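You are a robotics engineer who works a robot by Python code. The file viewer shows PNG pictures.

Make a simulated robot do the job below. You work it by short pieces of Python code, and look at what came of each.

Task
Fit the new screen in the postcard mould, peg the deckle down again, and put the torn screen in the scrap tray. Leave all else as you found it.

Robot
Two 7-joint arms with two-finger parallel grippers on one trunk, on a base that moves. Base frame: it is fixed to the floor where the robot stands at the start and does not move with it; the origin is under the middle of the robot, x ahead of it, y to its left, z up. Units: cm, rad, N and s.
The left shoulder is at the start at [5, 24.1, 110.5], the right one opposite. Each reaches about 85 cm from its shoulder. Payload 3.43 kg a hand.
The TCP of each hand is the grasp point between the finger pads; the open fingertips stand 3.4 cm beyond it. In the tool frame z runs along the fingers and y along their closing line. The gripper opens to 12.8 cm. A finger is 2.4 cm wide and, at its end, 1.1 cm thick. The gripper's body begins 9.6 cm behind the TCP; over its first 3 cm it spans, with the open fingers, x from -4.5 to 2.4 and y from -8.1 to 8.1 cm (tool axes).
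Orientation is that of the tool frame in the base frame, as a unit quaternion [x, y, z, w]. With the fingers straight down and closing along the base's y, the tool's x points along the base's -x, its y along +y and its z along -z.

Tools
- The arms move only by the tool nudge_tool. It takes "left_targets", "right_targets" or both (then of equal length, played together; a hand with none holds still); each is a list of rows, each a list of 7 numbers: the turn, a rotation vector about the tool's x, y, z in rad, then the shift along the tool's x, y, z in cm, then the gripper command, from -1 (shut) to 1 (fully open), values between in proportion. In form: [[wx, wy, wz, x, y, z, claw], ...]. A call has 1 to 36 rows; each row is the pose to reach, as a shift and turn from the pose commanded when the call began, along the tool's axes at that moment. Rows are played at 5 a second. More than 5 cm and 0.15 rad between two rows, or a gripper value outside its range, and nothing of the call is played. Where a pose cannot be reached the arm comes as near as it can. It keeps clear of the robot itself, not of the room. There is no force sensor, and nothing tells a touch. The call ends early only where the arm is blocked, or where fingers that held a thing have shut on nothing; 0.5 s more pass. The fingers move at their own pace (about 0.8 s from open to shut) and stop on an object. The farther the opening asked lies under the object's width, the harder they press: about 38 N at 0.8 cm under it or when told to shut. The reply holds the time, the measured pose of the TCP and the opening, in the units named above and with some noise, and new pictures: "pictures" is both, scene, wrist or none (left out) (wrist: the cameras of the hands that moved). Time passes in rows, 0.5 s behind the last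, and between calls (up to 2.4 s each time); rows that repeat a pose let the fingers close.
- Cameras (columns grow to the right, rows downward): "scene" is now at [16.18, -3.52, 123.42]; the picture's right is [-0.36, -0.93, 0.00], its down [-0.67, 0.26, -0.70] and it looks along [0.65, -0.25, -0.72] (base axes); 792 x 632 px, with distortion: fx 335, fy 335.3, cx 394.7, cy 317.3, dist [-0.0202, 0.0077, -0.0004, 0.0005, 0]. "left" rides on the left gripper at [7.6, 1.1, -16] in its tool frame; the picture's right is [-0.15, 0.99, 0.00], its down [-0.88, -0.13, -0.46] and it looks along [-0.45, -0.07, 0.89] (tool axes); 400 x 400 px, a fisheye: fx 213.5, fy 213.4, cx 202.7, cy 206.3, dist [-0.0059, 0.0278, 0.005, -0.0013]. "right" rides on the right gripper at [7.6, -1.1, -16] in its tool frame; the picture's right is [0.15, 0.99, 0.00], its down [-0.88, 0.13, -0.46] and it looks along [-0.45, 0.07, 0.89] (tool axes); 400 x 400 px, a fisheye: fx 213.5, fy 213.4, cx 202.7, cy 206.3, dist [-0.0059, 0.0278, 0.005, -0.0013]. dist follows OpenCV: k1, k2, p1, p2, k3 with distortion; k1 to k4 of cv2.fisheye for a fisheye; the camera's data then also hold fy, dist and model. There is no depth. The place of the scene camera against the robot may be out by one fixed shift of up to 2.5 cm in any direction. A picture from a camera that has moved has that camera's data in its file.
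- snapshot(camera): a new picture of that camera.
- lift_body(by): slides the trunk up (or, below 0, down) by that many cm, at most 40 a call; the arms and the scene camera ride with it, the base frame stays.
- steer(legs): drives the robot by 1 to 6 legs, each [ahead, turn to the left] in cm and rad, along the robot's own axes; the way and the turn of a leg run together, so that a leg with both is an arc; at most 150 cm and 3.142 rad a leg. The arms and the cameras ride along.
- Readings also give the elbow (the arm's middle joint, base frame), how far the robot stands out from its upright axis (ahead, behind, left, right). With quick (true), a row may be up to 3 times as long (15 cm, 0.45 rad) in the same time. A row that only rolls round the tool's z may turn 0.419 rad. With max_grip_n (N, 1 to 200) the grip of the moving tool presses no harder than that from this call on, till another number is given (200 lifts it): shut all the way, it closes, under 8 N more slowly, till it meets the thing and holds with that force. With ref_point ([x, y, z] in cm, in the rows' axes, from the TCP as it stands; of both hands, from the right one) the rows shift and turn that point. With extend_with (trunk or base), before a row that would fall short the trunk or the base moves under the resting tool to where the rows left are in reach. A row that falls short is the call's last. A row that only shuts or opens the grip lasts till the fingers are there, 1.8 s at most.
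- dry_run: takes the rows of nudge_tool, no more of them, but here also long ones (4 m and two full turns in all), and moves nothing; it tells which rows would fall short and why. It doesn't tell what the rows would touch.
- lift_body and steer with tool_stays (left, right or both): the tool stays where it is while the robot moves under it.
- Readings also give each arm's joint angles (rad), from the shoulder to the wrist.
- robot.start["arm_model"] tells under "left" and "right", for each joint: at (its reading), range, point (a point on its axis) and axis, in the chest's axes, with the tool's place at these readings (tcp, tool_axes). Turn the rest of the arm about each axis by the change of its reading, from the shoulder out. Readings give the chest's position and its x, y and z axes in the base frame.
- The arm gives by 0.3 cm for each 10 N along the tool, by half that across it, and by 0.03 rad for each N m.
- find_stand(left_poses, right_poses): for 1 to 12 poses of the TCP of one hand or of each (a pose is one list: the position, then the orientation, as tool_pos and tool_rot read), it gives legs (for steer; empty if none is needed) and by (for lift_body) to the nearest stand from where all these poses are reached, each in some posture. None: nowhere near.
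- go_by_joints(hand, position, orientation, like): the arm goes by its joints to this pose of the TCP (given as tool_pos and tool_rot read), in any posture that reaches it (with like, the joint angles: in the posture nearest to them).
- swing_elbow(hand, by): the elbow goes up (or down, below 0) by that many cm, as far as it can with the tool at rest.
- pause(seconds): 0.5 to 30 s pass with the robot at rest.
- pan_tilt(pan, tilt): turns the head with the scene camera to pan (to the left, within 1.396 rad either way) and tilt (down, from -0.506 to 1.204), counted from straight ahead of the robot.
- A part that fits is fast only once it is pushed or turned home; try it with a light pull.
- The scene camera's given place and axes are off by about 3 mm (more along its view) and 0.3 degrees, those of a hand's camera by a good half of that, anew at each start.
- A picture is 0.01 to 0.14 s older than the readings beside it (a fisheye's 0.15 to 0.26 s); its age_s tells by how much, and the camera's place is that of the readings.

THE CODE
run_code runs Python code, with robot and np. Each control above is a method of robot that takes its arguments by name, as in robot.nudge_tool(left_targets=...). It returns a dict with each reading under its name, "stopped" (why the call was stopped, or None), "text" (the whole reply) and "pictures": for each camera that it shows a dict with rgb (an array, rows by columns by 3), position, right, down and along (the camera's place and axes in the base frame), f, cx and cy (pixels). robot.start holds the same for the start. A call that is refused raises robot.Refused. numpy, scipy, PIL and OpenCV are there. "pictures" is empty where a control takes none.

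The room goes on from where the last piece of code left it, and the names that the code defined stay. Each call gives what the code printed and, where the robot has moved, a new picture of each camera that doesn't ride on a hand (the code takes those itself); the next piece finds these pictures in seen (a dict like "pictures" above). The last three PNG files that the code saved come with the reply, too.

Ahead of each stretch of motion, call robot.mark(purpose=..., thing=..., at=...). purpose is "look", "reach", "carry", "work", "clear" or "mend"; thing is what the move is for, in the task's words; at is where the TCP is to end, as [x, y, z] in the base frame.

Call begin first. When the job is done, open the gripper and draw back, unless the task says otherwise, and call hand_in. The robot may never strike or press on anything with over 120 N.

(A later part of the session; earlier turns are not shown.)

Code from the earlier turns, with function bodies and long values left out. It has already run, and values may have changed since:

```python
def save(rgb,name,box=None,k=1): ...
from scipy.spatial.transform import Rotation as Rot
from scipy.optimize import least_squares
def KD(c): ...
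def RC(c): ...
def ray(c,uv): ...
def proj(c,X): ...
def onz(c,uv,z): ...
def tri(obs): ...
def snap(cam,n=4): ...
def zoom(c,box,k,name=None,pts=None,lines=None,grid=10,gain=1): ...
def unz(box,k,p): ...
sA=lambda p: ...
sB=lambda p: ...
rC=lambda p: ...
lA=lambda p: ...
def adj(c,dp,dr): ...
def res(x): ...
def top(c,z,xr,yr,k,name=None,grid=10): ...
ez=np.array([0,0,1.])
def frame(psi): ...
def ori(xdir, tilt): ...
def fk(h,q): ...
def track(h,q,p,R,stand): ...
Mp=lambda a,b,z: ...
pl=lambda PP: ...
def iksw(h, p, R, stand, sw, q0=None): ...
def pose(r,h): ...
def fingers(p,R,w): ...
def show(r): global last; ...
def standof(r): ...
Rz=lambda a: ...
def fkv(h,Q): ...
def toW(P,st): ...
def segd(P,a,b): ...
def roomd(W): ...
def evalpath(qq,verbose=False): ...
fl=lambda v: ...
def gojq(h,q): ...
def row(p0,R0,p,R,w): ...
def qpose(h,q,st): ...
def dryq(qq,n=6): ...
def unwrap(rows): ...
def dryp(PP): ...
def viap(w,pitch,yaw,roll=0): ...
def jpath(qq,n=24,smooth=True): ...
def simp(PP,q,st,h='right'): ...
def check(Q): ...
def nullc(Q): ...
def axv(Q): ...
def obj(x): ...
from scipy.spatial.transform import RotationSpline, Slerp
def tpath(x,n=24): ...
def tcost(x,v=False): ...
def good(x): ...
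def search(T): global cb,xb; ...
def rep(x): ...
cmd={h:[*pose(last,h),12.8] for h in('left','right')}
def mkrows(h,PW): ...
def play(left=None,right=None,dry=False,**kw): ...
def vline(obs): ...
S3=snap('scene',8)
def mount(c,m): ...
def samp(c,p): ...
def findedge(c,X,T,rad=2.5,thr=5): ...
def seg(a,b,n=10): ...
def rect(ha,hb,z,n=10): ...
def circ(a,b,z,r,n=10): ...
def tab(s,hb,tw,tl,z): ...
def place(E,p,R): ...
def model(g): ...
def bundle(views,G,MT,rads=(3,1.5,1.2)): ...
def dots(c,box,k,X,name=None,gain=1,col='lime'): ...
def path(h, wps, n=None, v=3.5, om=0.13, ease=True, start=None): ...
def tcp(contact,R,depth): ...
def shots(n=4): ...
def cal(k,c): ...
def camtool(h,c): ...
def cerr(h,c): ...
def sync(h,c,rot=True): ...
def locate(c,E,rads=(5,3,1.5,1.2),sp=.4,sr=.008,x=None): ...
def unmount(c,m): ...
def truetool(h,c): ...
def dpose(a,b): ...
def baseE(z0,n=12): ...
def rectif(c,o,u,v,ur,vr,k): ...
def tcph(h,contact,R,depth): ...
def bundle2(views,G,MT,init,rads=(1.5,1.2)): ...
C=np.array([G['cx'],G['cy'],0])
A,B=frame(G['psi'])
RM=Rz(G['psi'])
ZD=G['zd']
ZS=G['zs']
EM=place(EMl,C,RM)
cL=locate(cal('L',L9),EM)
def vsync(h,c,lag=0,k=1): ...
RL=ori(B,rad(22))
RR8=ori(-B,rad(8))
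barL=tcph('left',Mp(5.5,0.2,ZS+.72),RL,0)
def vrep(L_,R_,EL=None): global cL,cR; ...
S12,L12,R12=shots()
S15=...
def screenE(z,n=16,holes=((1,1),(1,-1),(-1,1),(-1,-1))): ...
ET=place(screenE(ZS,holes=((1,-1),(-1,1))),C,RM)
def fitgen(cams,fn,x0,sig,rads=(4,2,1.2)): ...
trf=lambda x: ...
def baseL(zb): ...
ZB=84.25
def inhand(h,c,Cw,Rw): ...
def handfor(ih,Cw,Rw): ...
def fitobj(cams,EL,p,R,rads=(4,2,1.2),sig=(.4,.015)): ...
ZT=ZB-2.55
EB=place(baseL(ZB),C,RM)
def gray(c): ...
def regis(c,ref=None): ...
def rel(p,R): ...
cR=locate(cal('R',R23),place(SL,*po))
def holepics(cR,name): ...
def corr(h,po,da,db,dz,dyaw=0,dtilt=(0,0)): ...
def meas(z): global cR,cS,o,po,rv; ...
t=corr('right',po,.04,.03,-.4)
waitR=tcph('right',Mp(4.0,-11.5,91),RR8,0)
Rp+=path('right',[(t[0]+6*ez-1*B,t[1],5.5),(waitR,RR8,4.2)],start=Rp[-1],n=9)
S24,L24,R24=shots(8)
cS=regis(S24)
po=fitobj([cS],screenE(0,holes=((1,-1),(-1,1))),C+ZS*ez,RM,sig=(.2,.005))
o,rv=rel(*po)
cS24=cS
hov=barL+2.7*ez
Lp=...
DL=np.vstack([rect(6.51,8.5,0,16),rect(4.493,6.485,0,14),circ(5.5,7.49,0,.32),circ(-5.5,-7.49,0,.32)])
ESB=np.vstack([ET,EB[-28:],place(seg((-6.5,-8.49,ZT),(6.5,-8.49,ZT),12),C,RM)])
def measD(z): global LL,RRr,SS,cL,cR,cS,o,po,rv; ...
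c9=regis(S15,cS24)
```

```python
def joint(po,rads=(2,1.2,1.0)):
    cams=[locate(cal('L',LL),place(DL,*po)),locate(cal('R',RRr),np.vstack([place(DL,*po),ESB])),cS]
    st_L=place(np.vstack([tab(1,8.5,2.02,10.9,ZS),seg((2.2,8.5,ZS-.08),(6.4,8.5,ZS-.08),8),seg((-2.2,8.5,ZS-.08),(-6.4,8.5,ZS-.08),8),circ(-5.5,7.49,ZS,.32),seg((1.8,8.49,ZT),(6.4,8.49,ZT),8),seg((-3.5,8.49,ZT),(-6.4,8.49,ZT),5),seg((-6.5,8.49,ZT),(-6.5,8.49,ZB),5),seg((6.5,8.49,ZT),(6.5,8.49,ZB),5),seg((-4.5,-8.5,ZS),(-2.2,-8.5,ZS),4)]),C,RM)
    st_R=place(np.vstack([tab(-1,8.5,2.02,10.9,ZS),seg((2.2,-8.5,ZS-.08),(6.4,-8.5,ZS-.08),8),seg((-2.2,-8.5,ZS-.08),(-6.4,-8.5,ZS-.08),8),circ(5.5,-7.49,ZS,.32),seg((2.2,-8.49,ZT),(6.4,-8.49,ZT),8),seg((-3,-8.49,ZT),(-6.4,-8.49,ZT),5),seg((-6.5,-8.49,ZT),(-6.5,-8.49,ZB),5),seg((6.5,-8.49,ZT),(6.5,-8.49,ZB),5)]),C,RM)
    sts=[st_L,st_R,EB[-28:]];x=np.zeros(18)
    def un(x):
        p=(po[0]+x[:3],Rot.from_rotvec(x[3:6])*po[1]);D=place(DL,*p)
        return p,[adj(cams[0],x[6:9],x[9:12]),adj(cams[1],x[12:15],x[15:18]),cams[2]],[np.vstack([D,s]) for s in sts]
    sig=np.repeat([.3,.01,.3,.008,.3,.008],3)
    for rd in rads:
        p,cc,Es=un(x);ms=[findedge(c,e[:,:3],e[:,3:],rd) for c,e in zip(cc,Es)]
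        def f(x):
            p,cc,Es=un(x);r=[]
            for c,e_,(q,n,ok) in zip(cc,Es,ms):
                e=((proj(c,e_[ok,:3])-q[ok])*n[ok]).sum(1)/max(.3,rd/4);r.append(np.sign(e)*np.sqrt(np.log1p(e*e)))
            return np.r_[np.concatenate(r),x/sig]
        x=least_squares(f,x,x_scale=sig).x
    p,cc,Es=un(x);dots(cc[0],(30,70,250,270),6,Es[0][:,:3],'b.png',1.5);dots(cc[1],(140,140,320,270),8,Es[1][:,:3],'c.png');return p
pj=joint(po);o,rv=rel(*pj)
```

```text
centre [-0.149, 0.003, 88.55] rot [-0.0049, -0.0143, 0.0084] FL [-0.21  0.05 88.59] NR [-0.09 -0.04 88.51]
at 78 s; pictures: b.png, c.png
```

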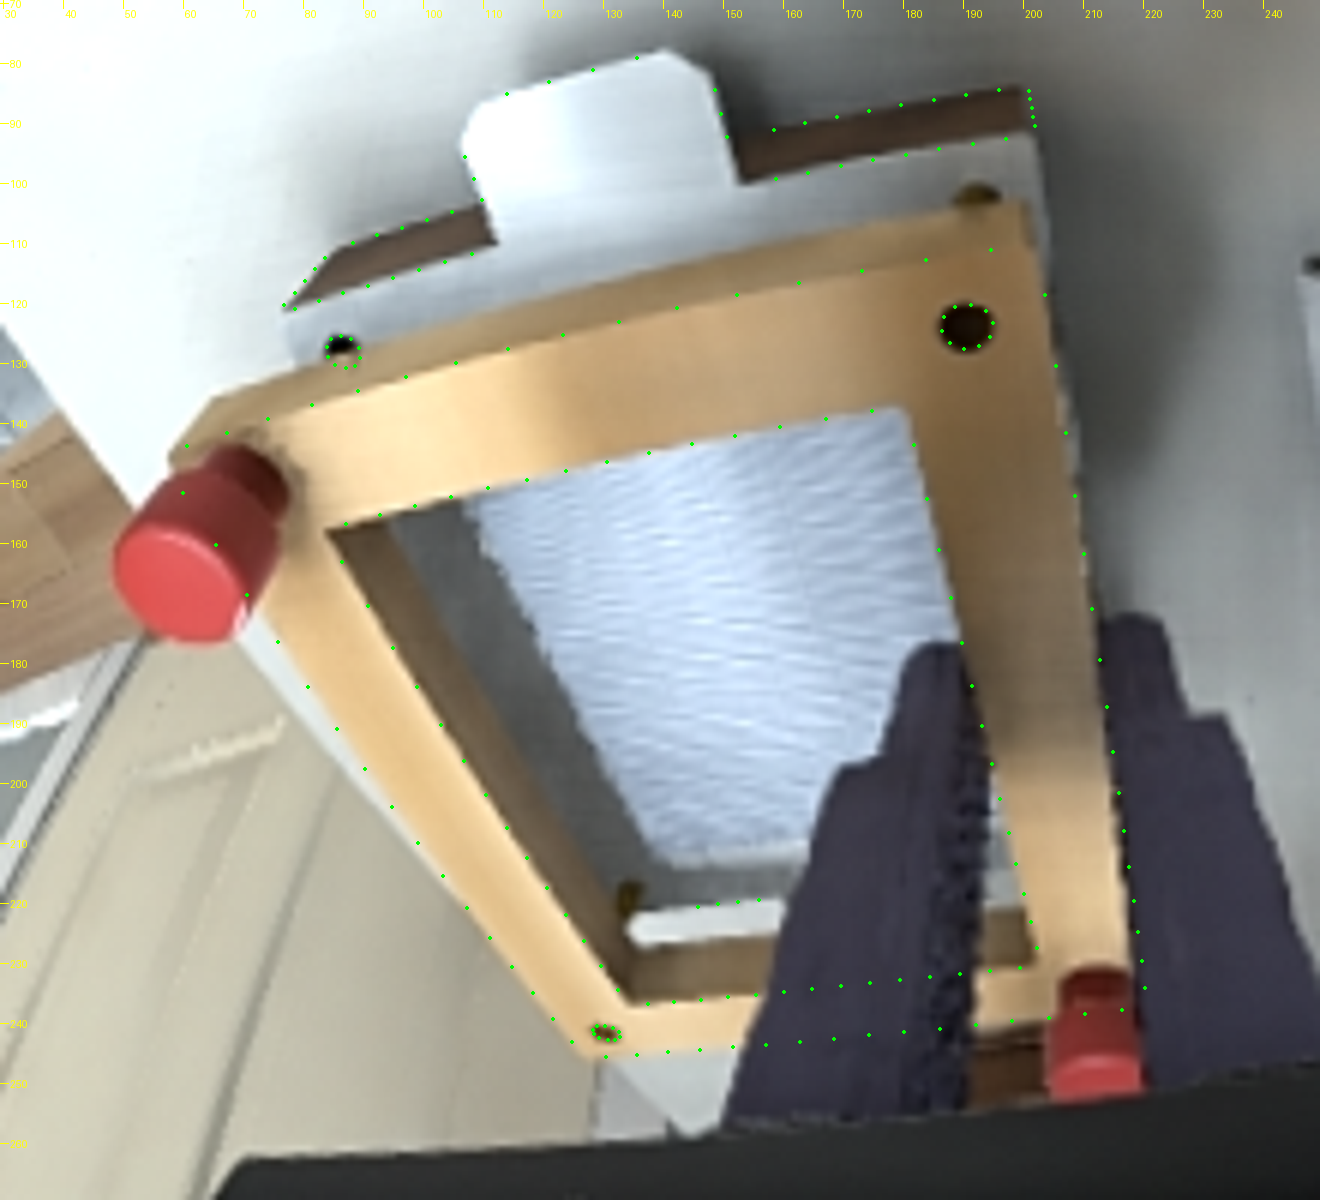

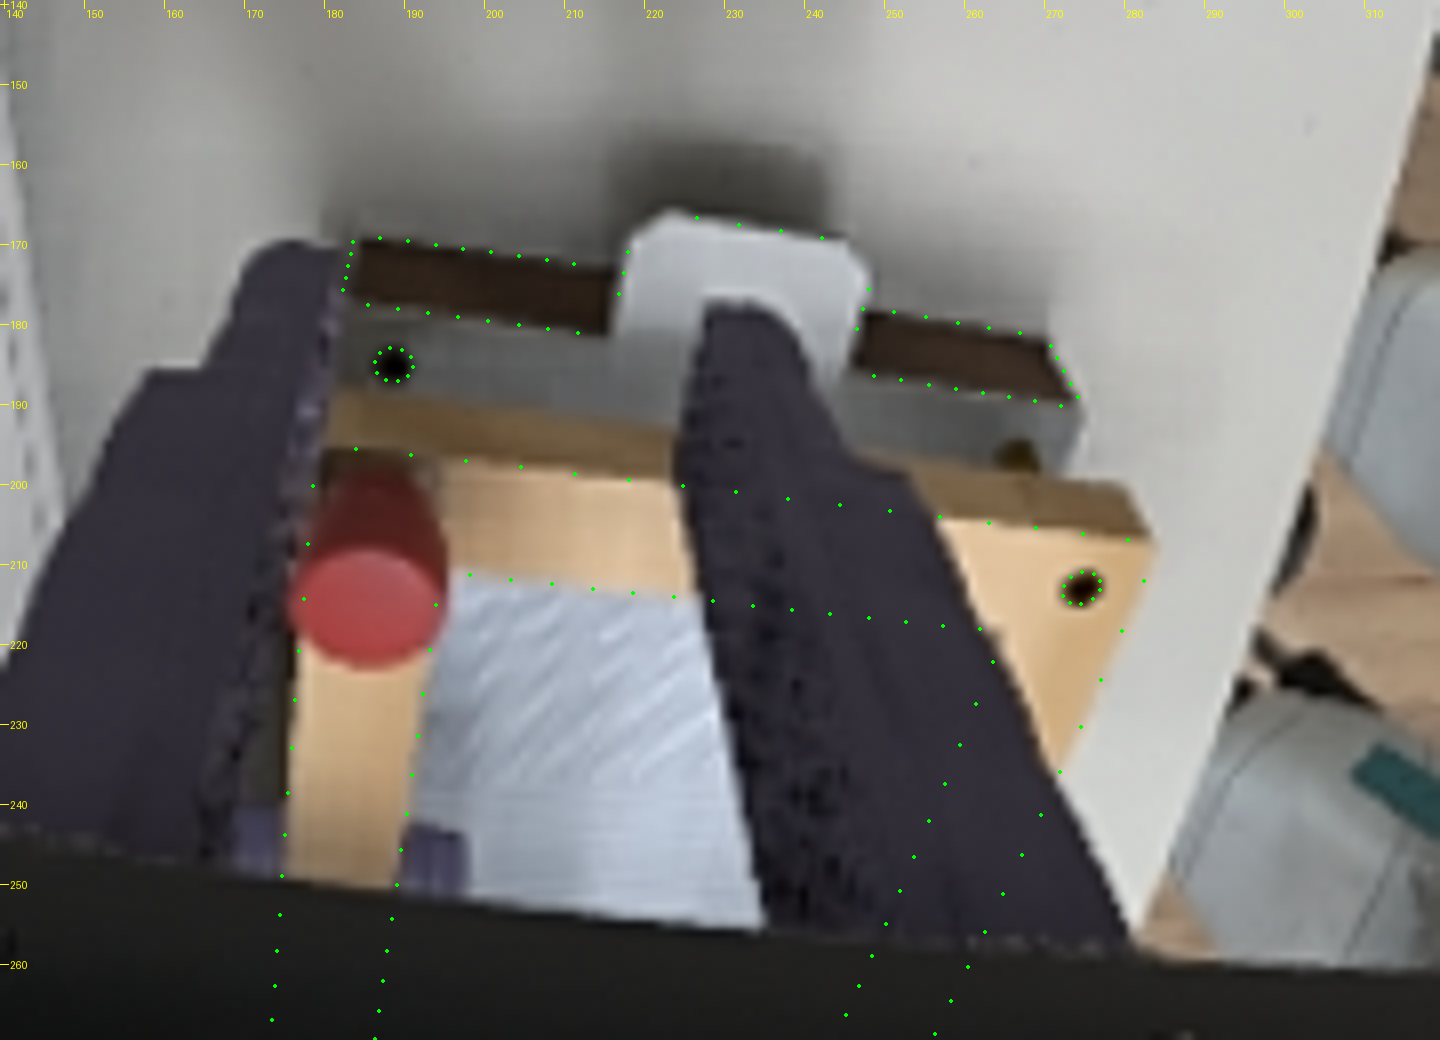

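```python
def glide(h,t,fr):
    p,R,w=cmd[h];sl=Slerp([0,1],Rot.concatenate([R,t[1]]));o=[]
    for f in fr:
        g=min(1,f*1.6);q=p+(t[0]-p)*g;q[2]=p[2]+(t[0][2]-p[2])*f;o.append((q,sl(g),t[2]))
    return o
t=corr('left',pj,.12,0.01,-1.0,-.006,(.004,.012))
r=play(left=glide('left',t,(.3,.7,.95,1)))
measD(ZD+1.5);pj=joint(po);o,rv=rel(*pj)
```

```text
stopped None t 79.6
left [60.36, -21.11, 90.34] [0.774, 0.605, -0.152, 0.11] w 1.94 q [1.531, -0.291, -1.41, 0.801, 1.644, -1.36, -0.597] el [50.69, 14.55, 109.62]
right [55.77, -33.61, 94.82] [-0.615, 0.786, 0.042, 0.054] w 4.27 q [1.71, 1.134, -1.515, 1.696, 1.761, -1.658, -0.888] el [27.55, -47.13, 113.05]
[15.09, 6.52, -0.147] [56.1, 28.0, 30.4, 57.5] [15.23, 6.62, 110.54]
["left joints allow a turn about the tool's z of: [2.269, -3.665]"]
left rows 4 err [-0.21 -0.17  0.3 ] [0.0031, 0.0009, 0.003]
([-0.0232, 0.096, 0.1041, -0.0015, -0.0007, -0.0005], 122, 0.072)
centre [-0.001, -0.144, 87.605] rot [0.0011, -0.0047, 0.0036] FL [-0.03 -0.12 87.64] NR [ 0.03 -0.16 87.57]
centre [-0.009, -0.147, 87.619] rot [-0.0003, -0.0052, 0.0012] FL [-0.02 -0.14 87.65] NR [ 0.   -0.15 87.59]
at 80 s; pictures: scene, a.png, b.png, c.png
```

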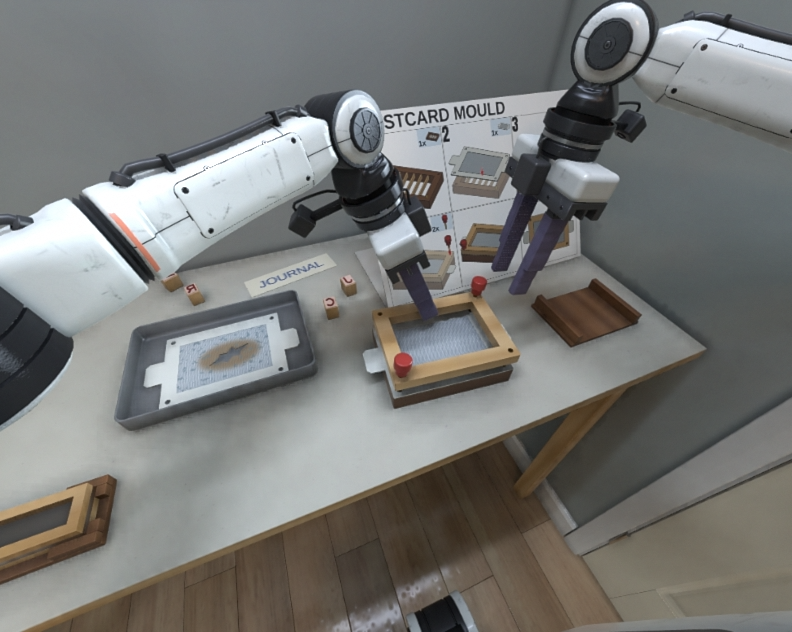

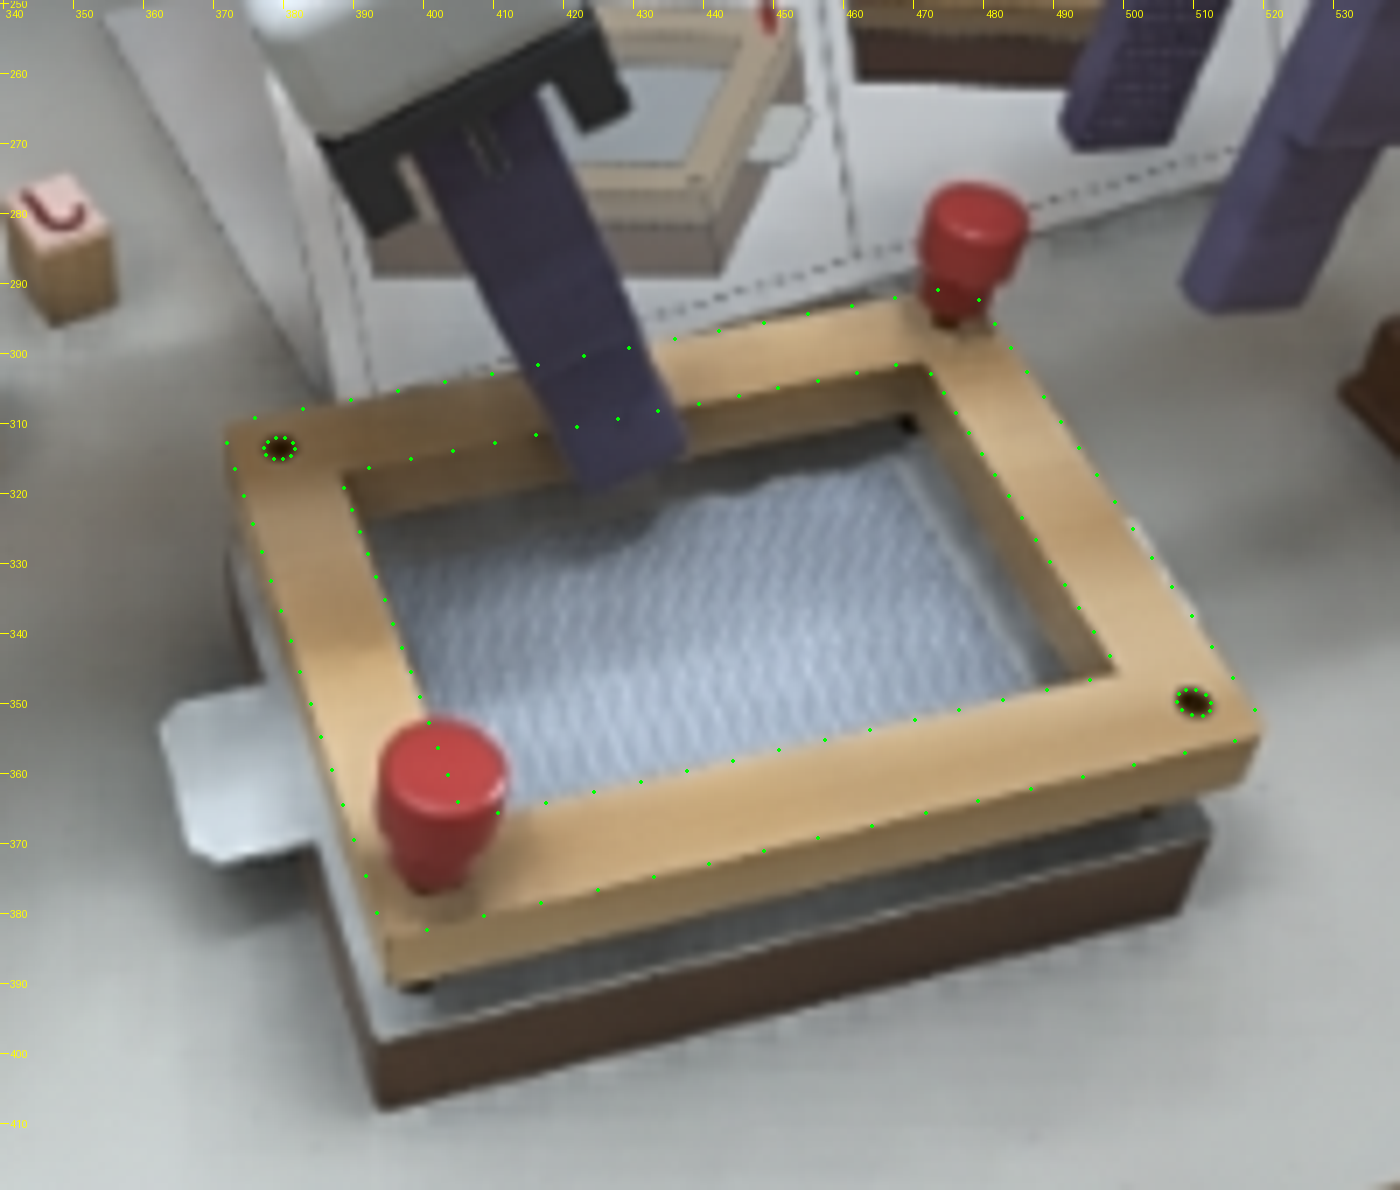

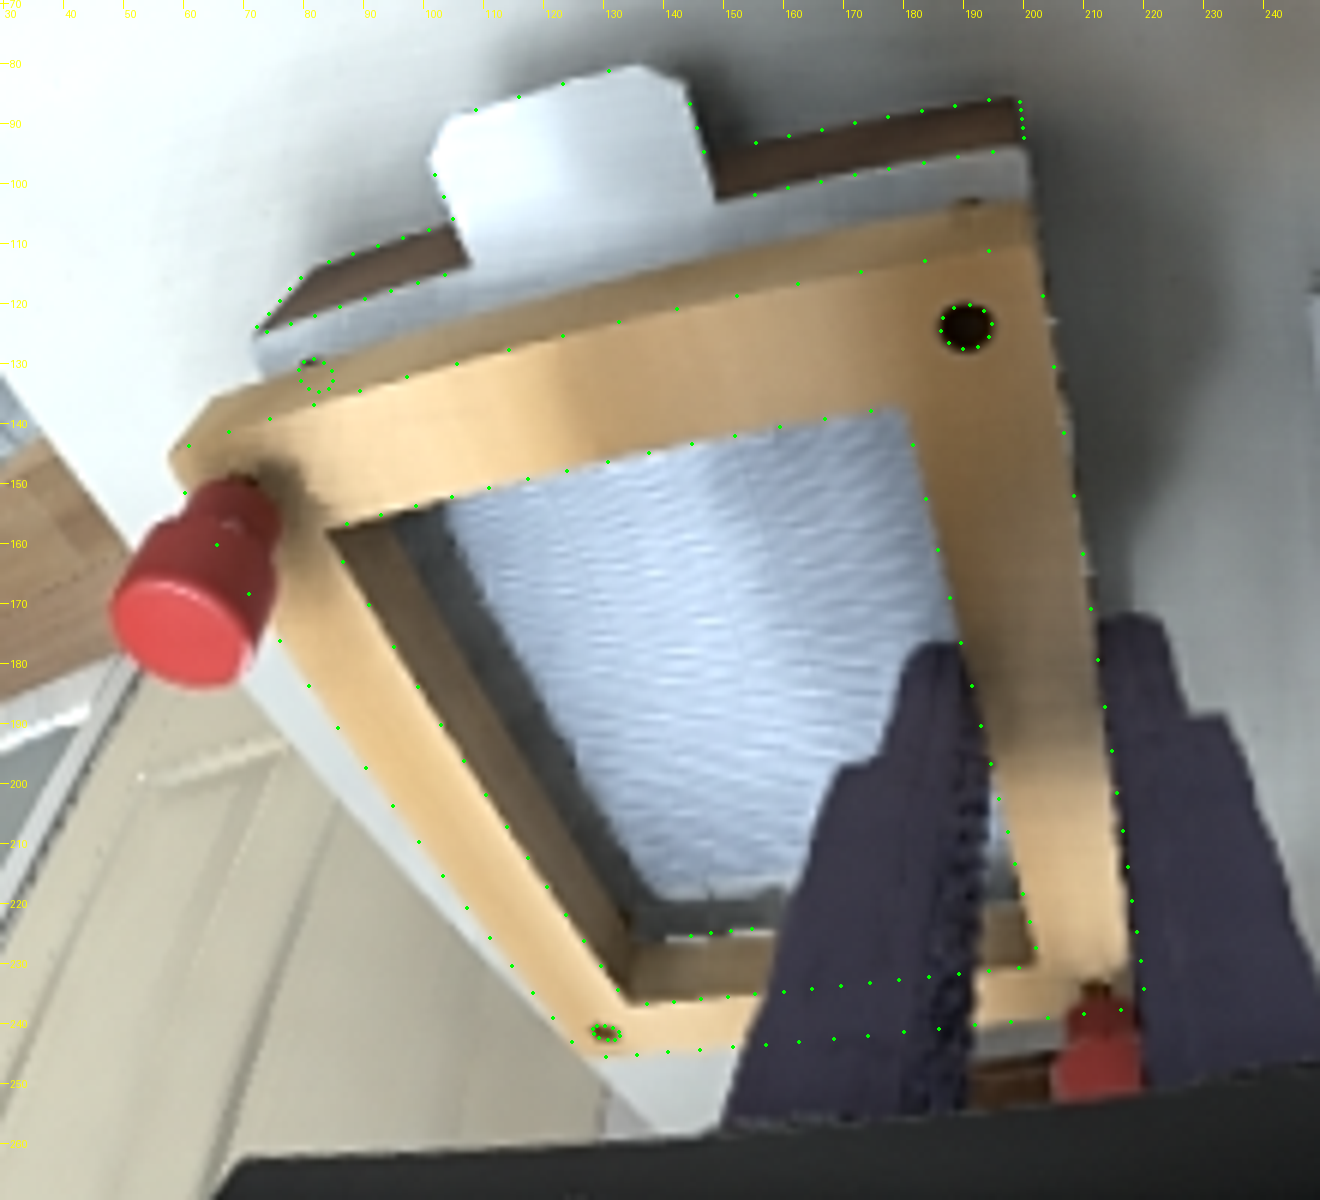

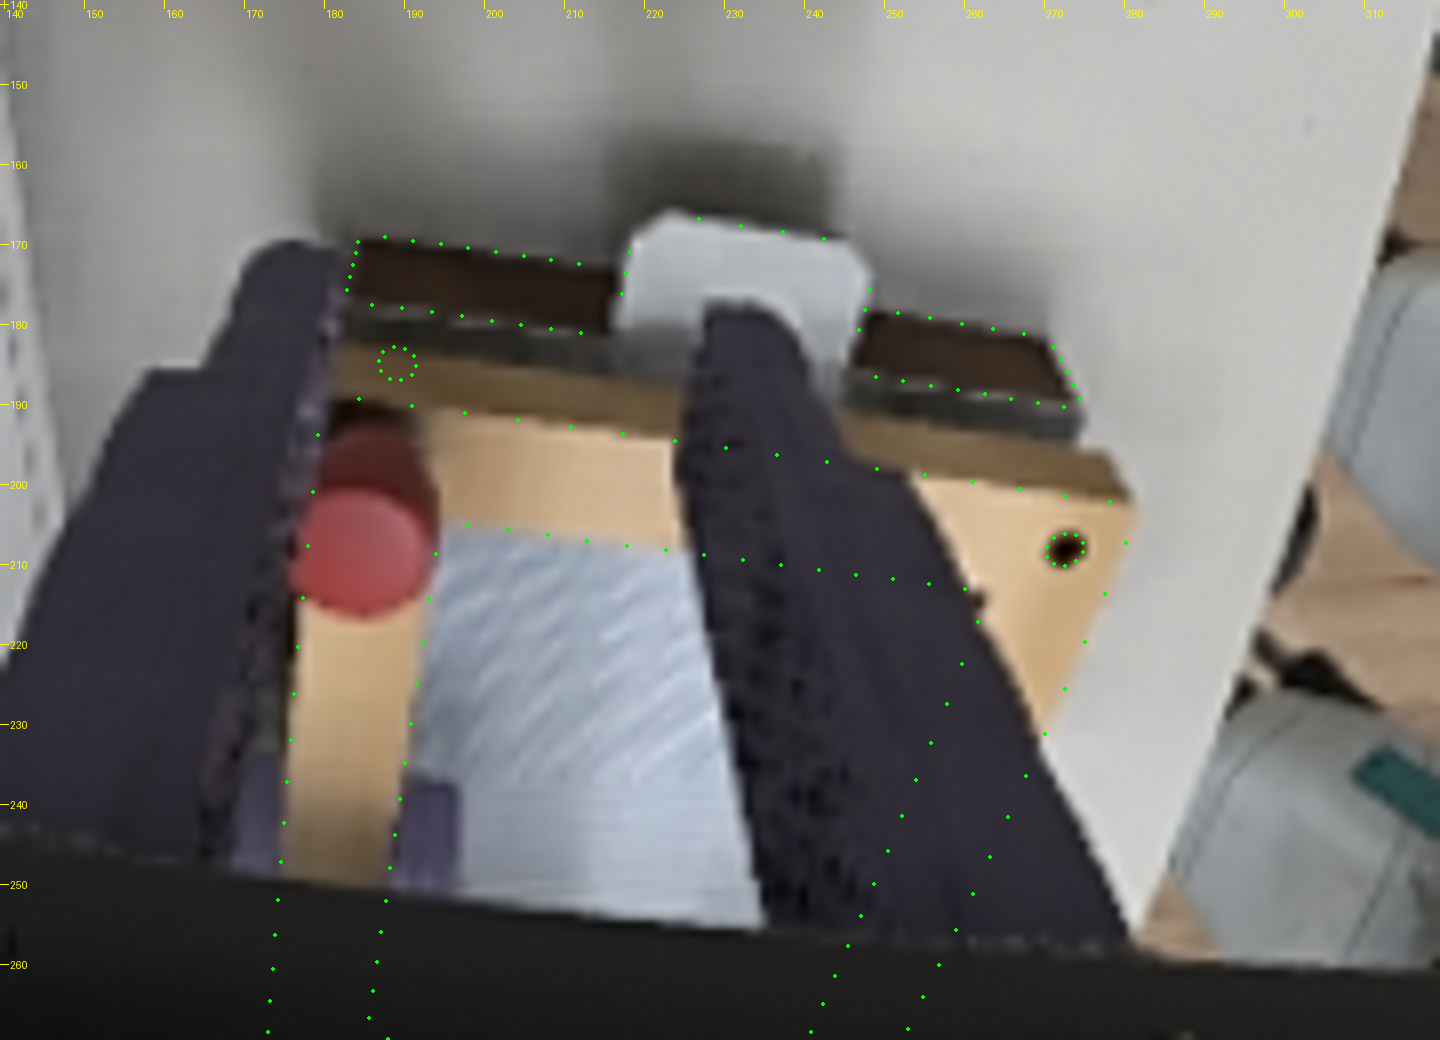

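```python
def pegtop(cams,a,b,z):
    fn=lambda x:place(circ(x[0],x[1],x[2],1.06,24),C,RM)
    return fitgen(cams,fn,np.array([a,b,z]),np.array([.5,.5,.8]),(3,2,1.2))
t=corr('left',pj,0,.15,-.85,0,(0,.002))
r=play(left=glide('left',t,(.12,.35,.65,.92,1)) if False else [(cmd['left'][0]+.13*B-.1*ez,t[1],0)]+[(t[0]+z*ez,t[1],0) for z in(.55,.3,.07,0)])
measD(ZD+.7);pj=joint(po);o,rv=rel(*pj)
```

```text
stopped None t 81.1
left [60.59, -21.04, 89.35] [0.774, 0.605, -0.153, 0.11] w 1.94 q [1.511, -0.283, -1.415, 0.81, 1.634, -1.347, -0.6] el [51.17, 15.05, 109.13]
right [55.76, -33.61, 94.82] [-0.614, 0.786, 0.042, 0.054] w 4.27 q [1.71, 1.134, -1.515, 1.696, 1.761, -1.658, -0.888] el [27.55, -47.13, 113.05]
[15.09, 6.52, -0.147] [56.2, 28.0, 30.4, 57.5] [15.22, 6.61, 110.54]
["left joints allow a turn about the tool's z of: [2.269, -3.665]"]
left rows 5 err [-0.02 -0.25  0.17] [0.0014, 0.0005, 0.0027]
([-0.0381, 0.0839, 0.0971, -0.0015, -0.0009, -0.0004], 121, 0.066)
centre [0.076, 0.085, 86.681] rot [0.001, -0.0041, 0.0043] FL [ 0.04  0.11 86.71] NR [ 0.11  0.06 86.65]
centre [0.083, 0.075, 86.673] rot [0.0013, -0.0038, 0.0039] FL [ 0.05  0.1  86.7 ] NR [ 0.11  0.05 86.64]
at 81 s; pictures: scene, a.png, b.png, c.png
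```

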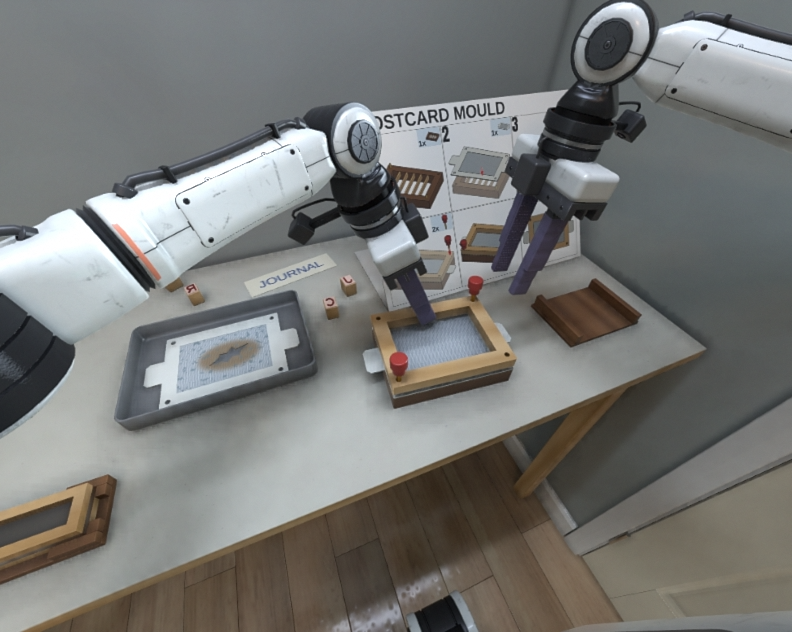

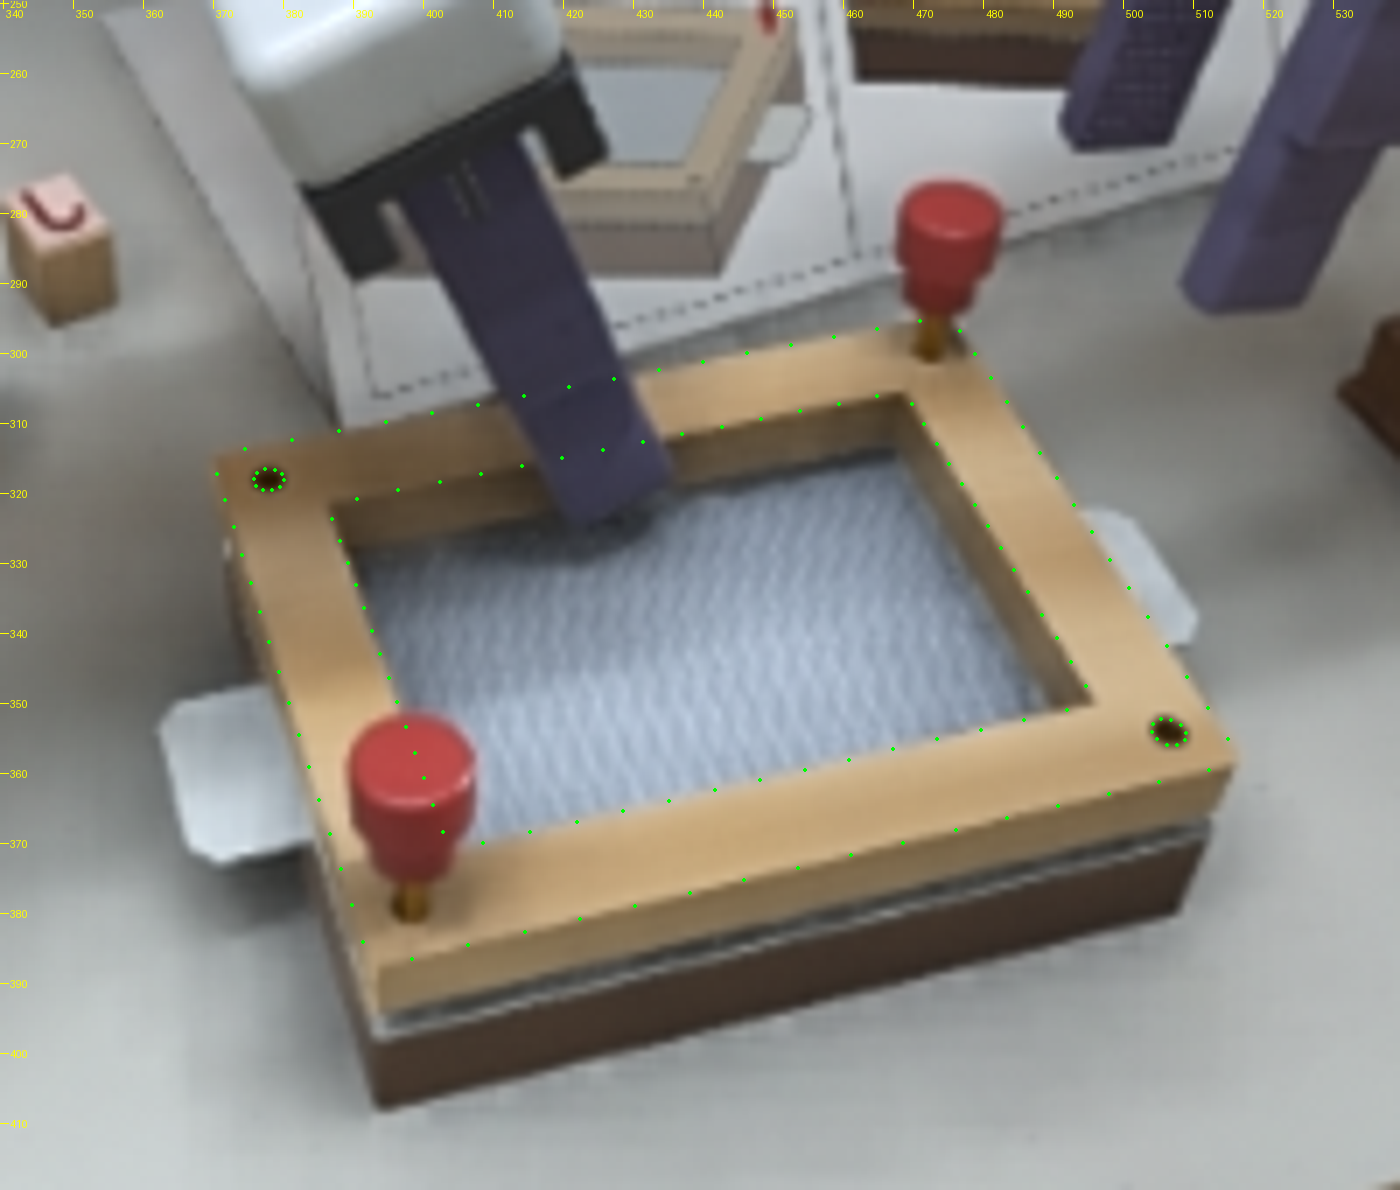

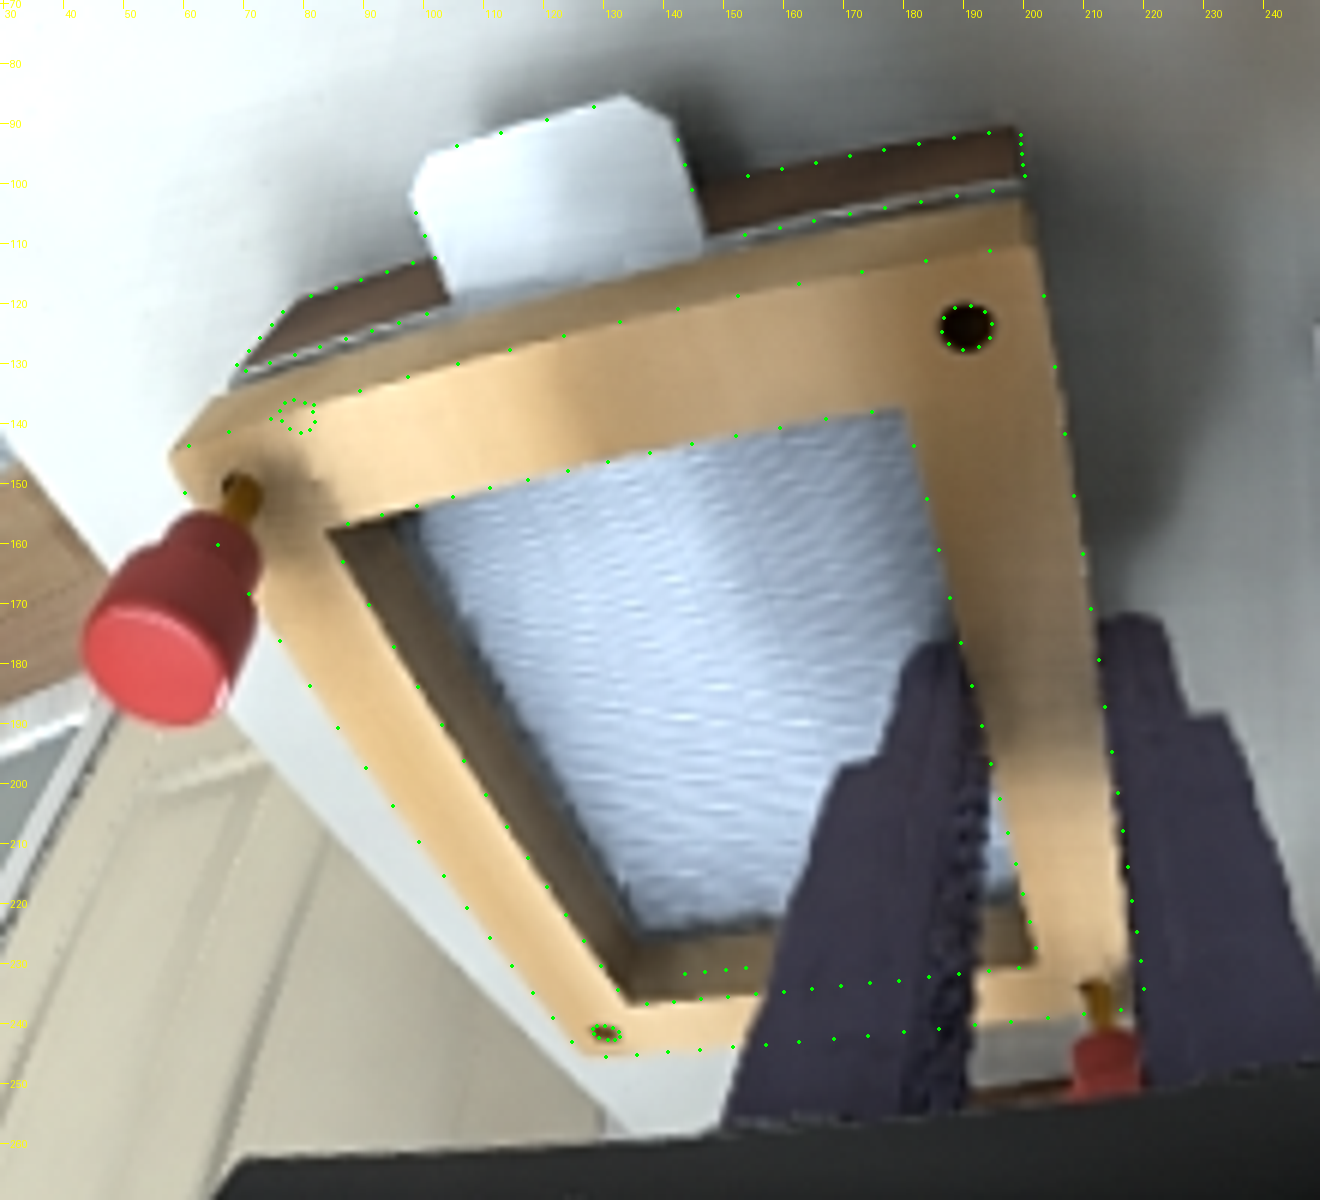

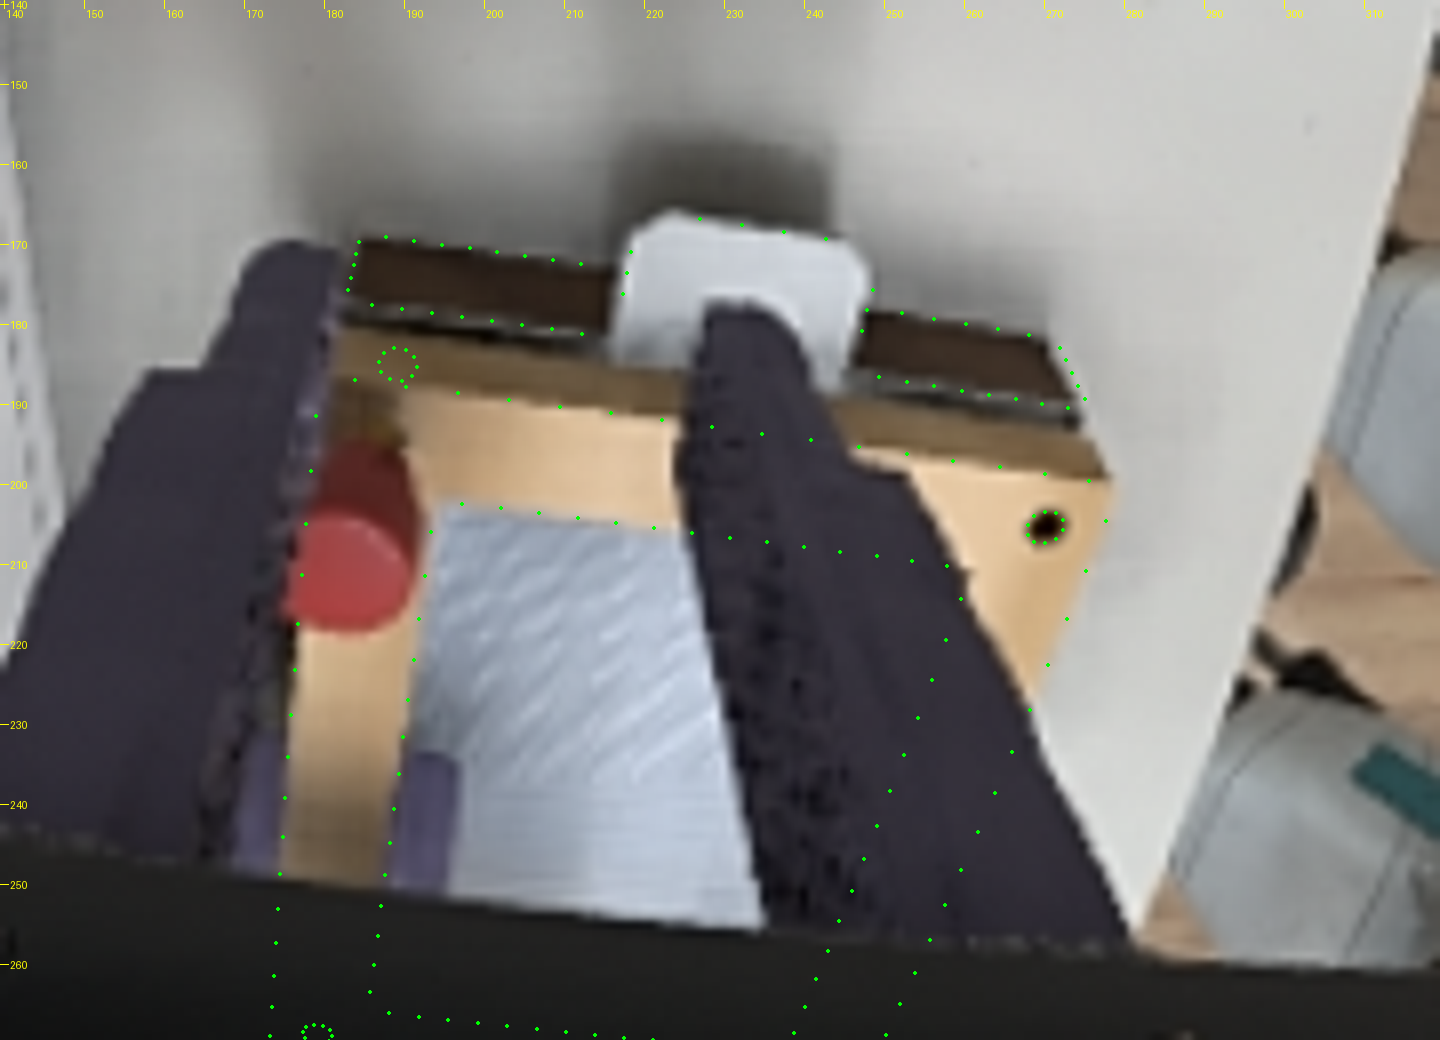

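```python
t=corr('left',pj,-.06,-.05,-.85,-.001,(0,.001))
r=play(left=glide('left',t,(.3,.65,.92,1)))
measD(ZD);pj=joint(po);o,rv=rel(*pj)
cL=locate(cal('L',LL),EM);cR=locate(cal('R',RRr),EM,sp=.15,sr=.003)
pNL=pegtop([cS,cL],-5.5,7.5,90.8);pFR=pegtop([cS,cR],5.5,-7.5,90.7);print(pNL,pFR)
print(dpose(truetool('left',cL),cmd['left']),dpose(truetool('right',cR),cmd['right']))
```

```text
stopped None t 82.2
left [60.44, -20.95, 88.65] [0.772, 0.606, -0.153, 0.112] w 1.94 q [1.497, -0.278, -1.421, 0.822, 1.625, -1.337, -0.595] el [51.07, 15.33, 108.82]
right [55.76, -33.61, 94.83] [-0.614, 0.786, 0.042, 0.054] w 4.27 q [1.71, 1.134, -1.515, 1.696, 1.761, -1.658, -0.888] el [27.55, -47.13, 113.05]
[15.09, 6.52, -0.147] [56.1, 28.0, 30.4, 57.5] [15.22, 6.62, 110.55]
["left joints allow a turn about the tool's z of: [2.269, -3.665]"]
left rows 4 err [-0.11 -0.11  0.33] [-0.002, -0.0021, 0.0083]
([-0.0439, 0.0956, 0.1032, -0.0016, -0.001, -0.0004], 120, 0.072)
centre [-0.058, 0.072, 86.016] rot [-0.0003, -0.0017, 0.0057] FL [-0.1   0.1  86.02] NR [-0.02  0.04 86.01]
centre [-0.055, 0.064, 86.017] rot [-0.0031, -0.0021, 0.002] FL [-0.07  0.08 86.01] NR [-0.04  0.05 86.03]
[-5.63  7.46 90.52] [ 5.6  -7.46 90.48]
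([0.01, -0.01, 0.35], [0.0003, -0.0007, 0.007]) ([0.02, 0.08, 0.03], [-0.0022, 0.001, -0.001])
at 82 s; pictures: scene, a.png, b.png, c.png
```

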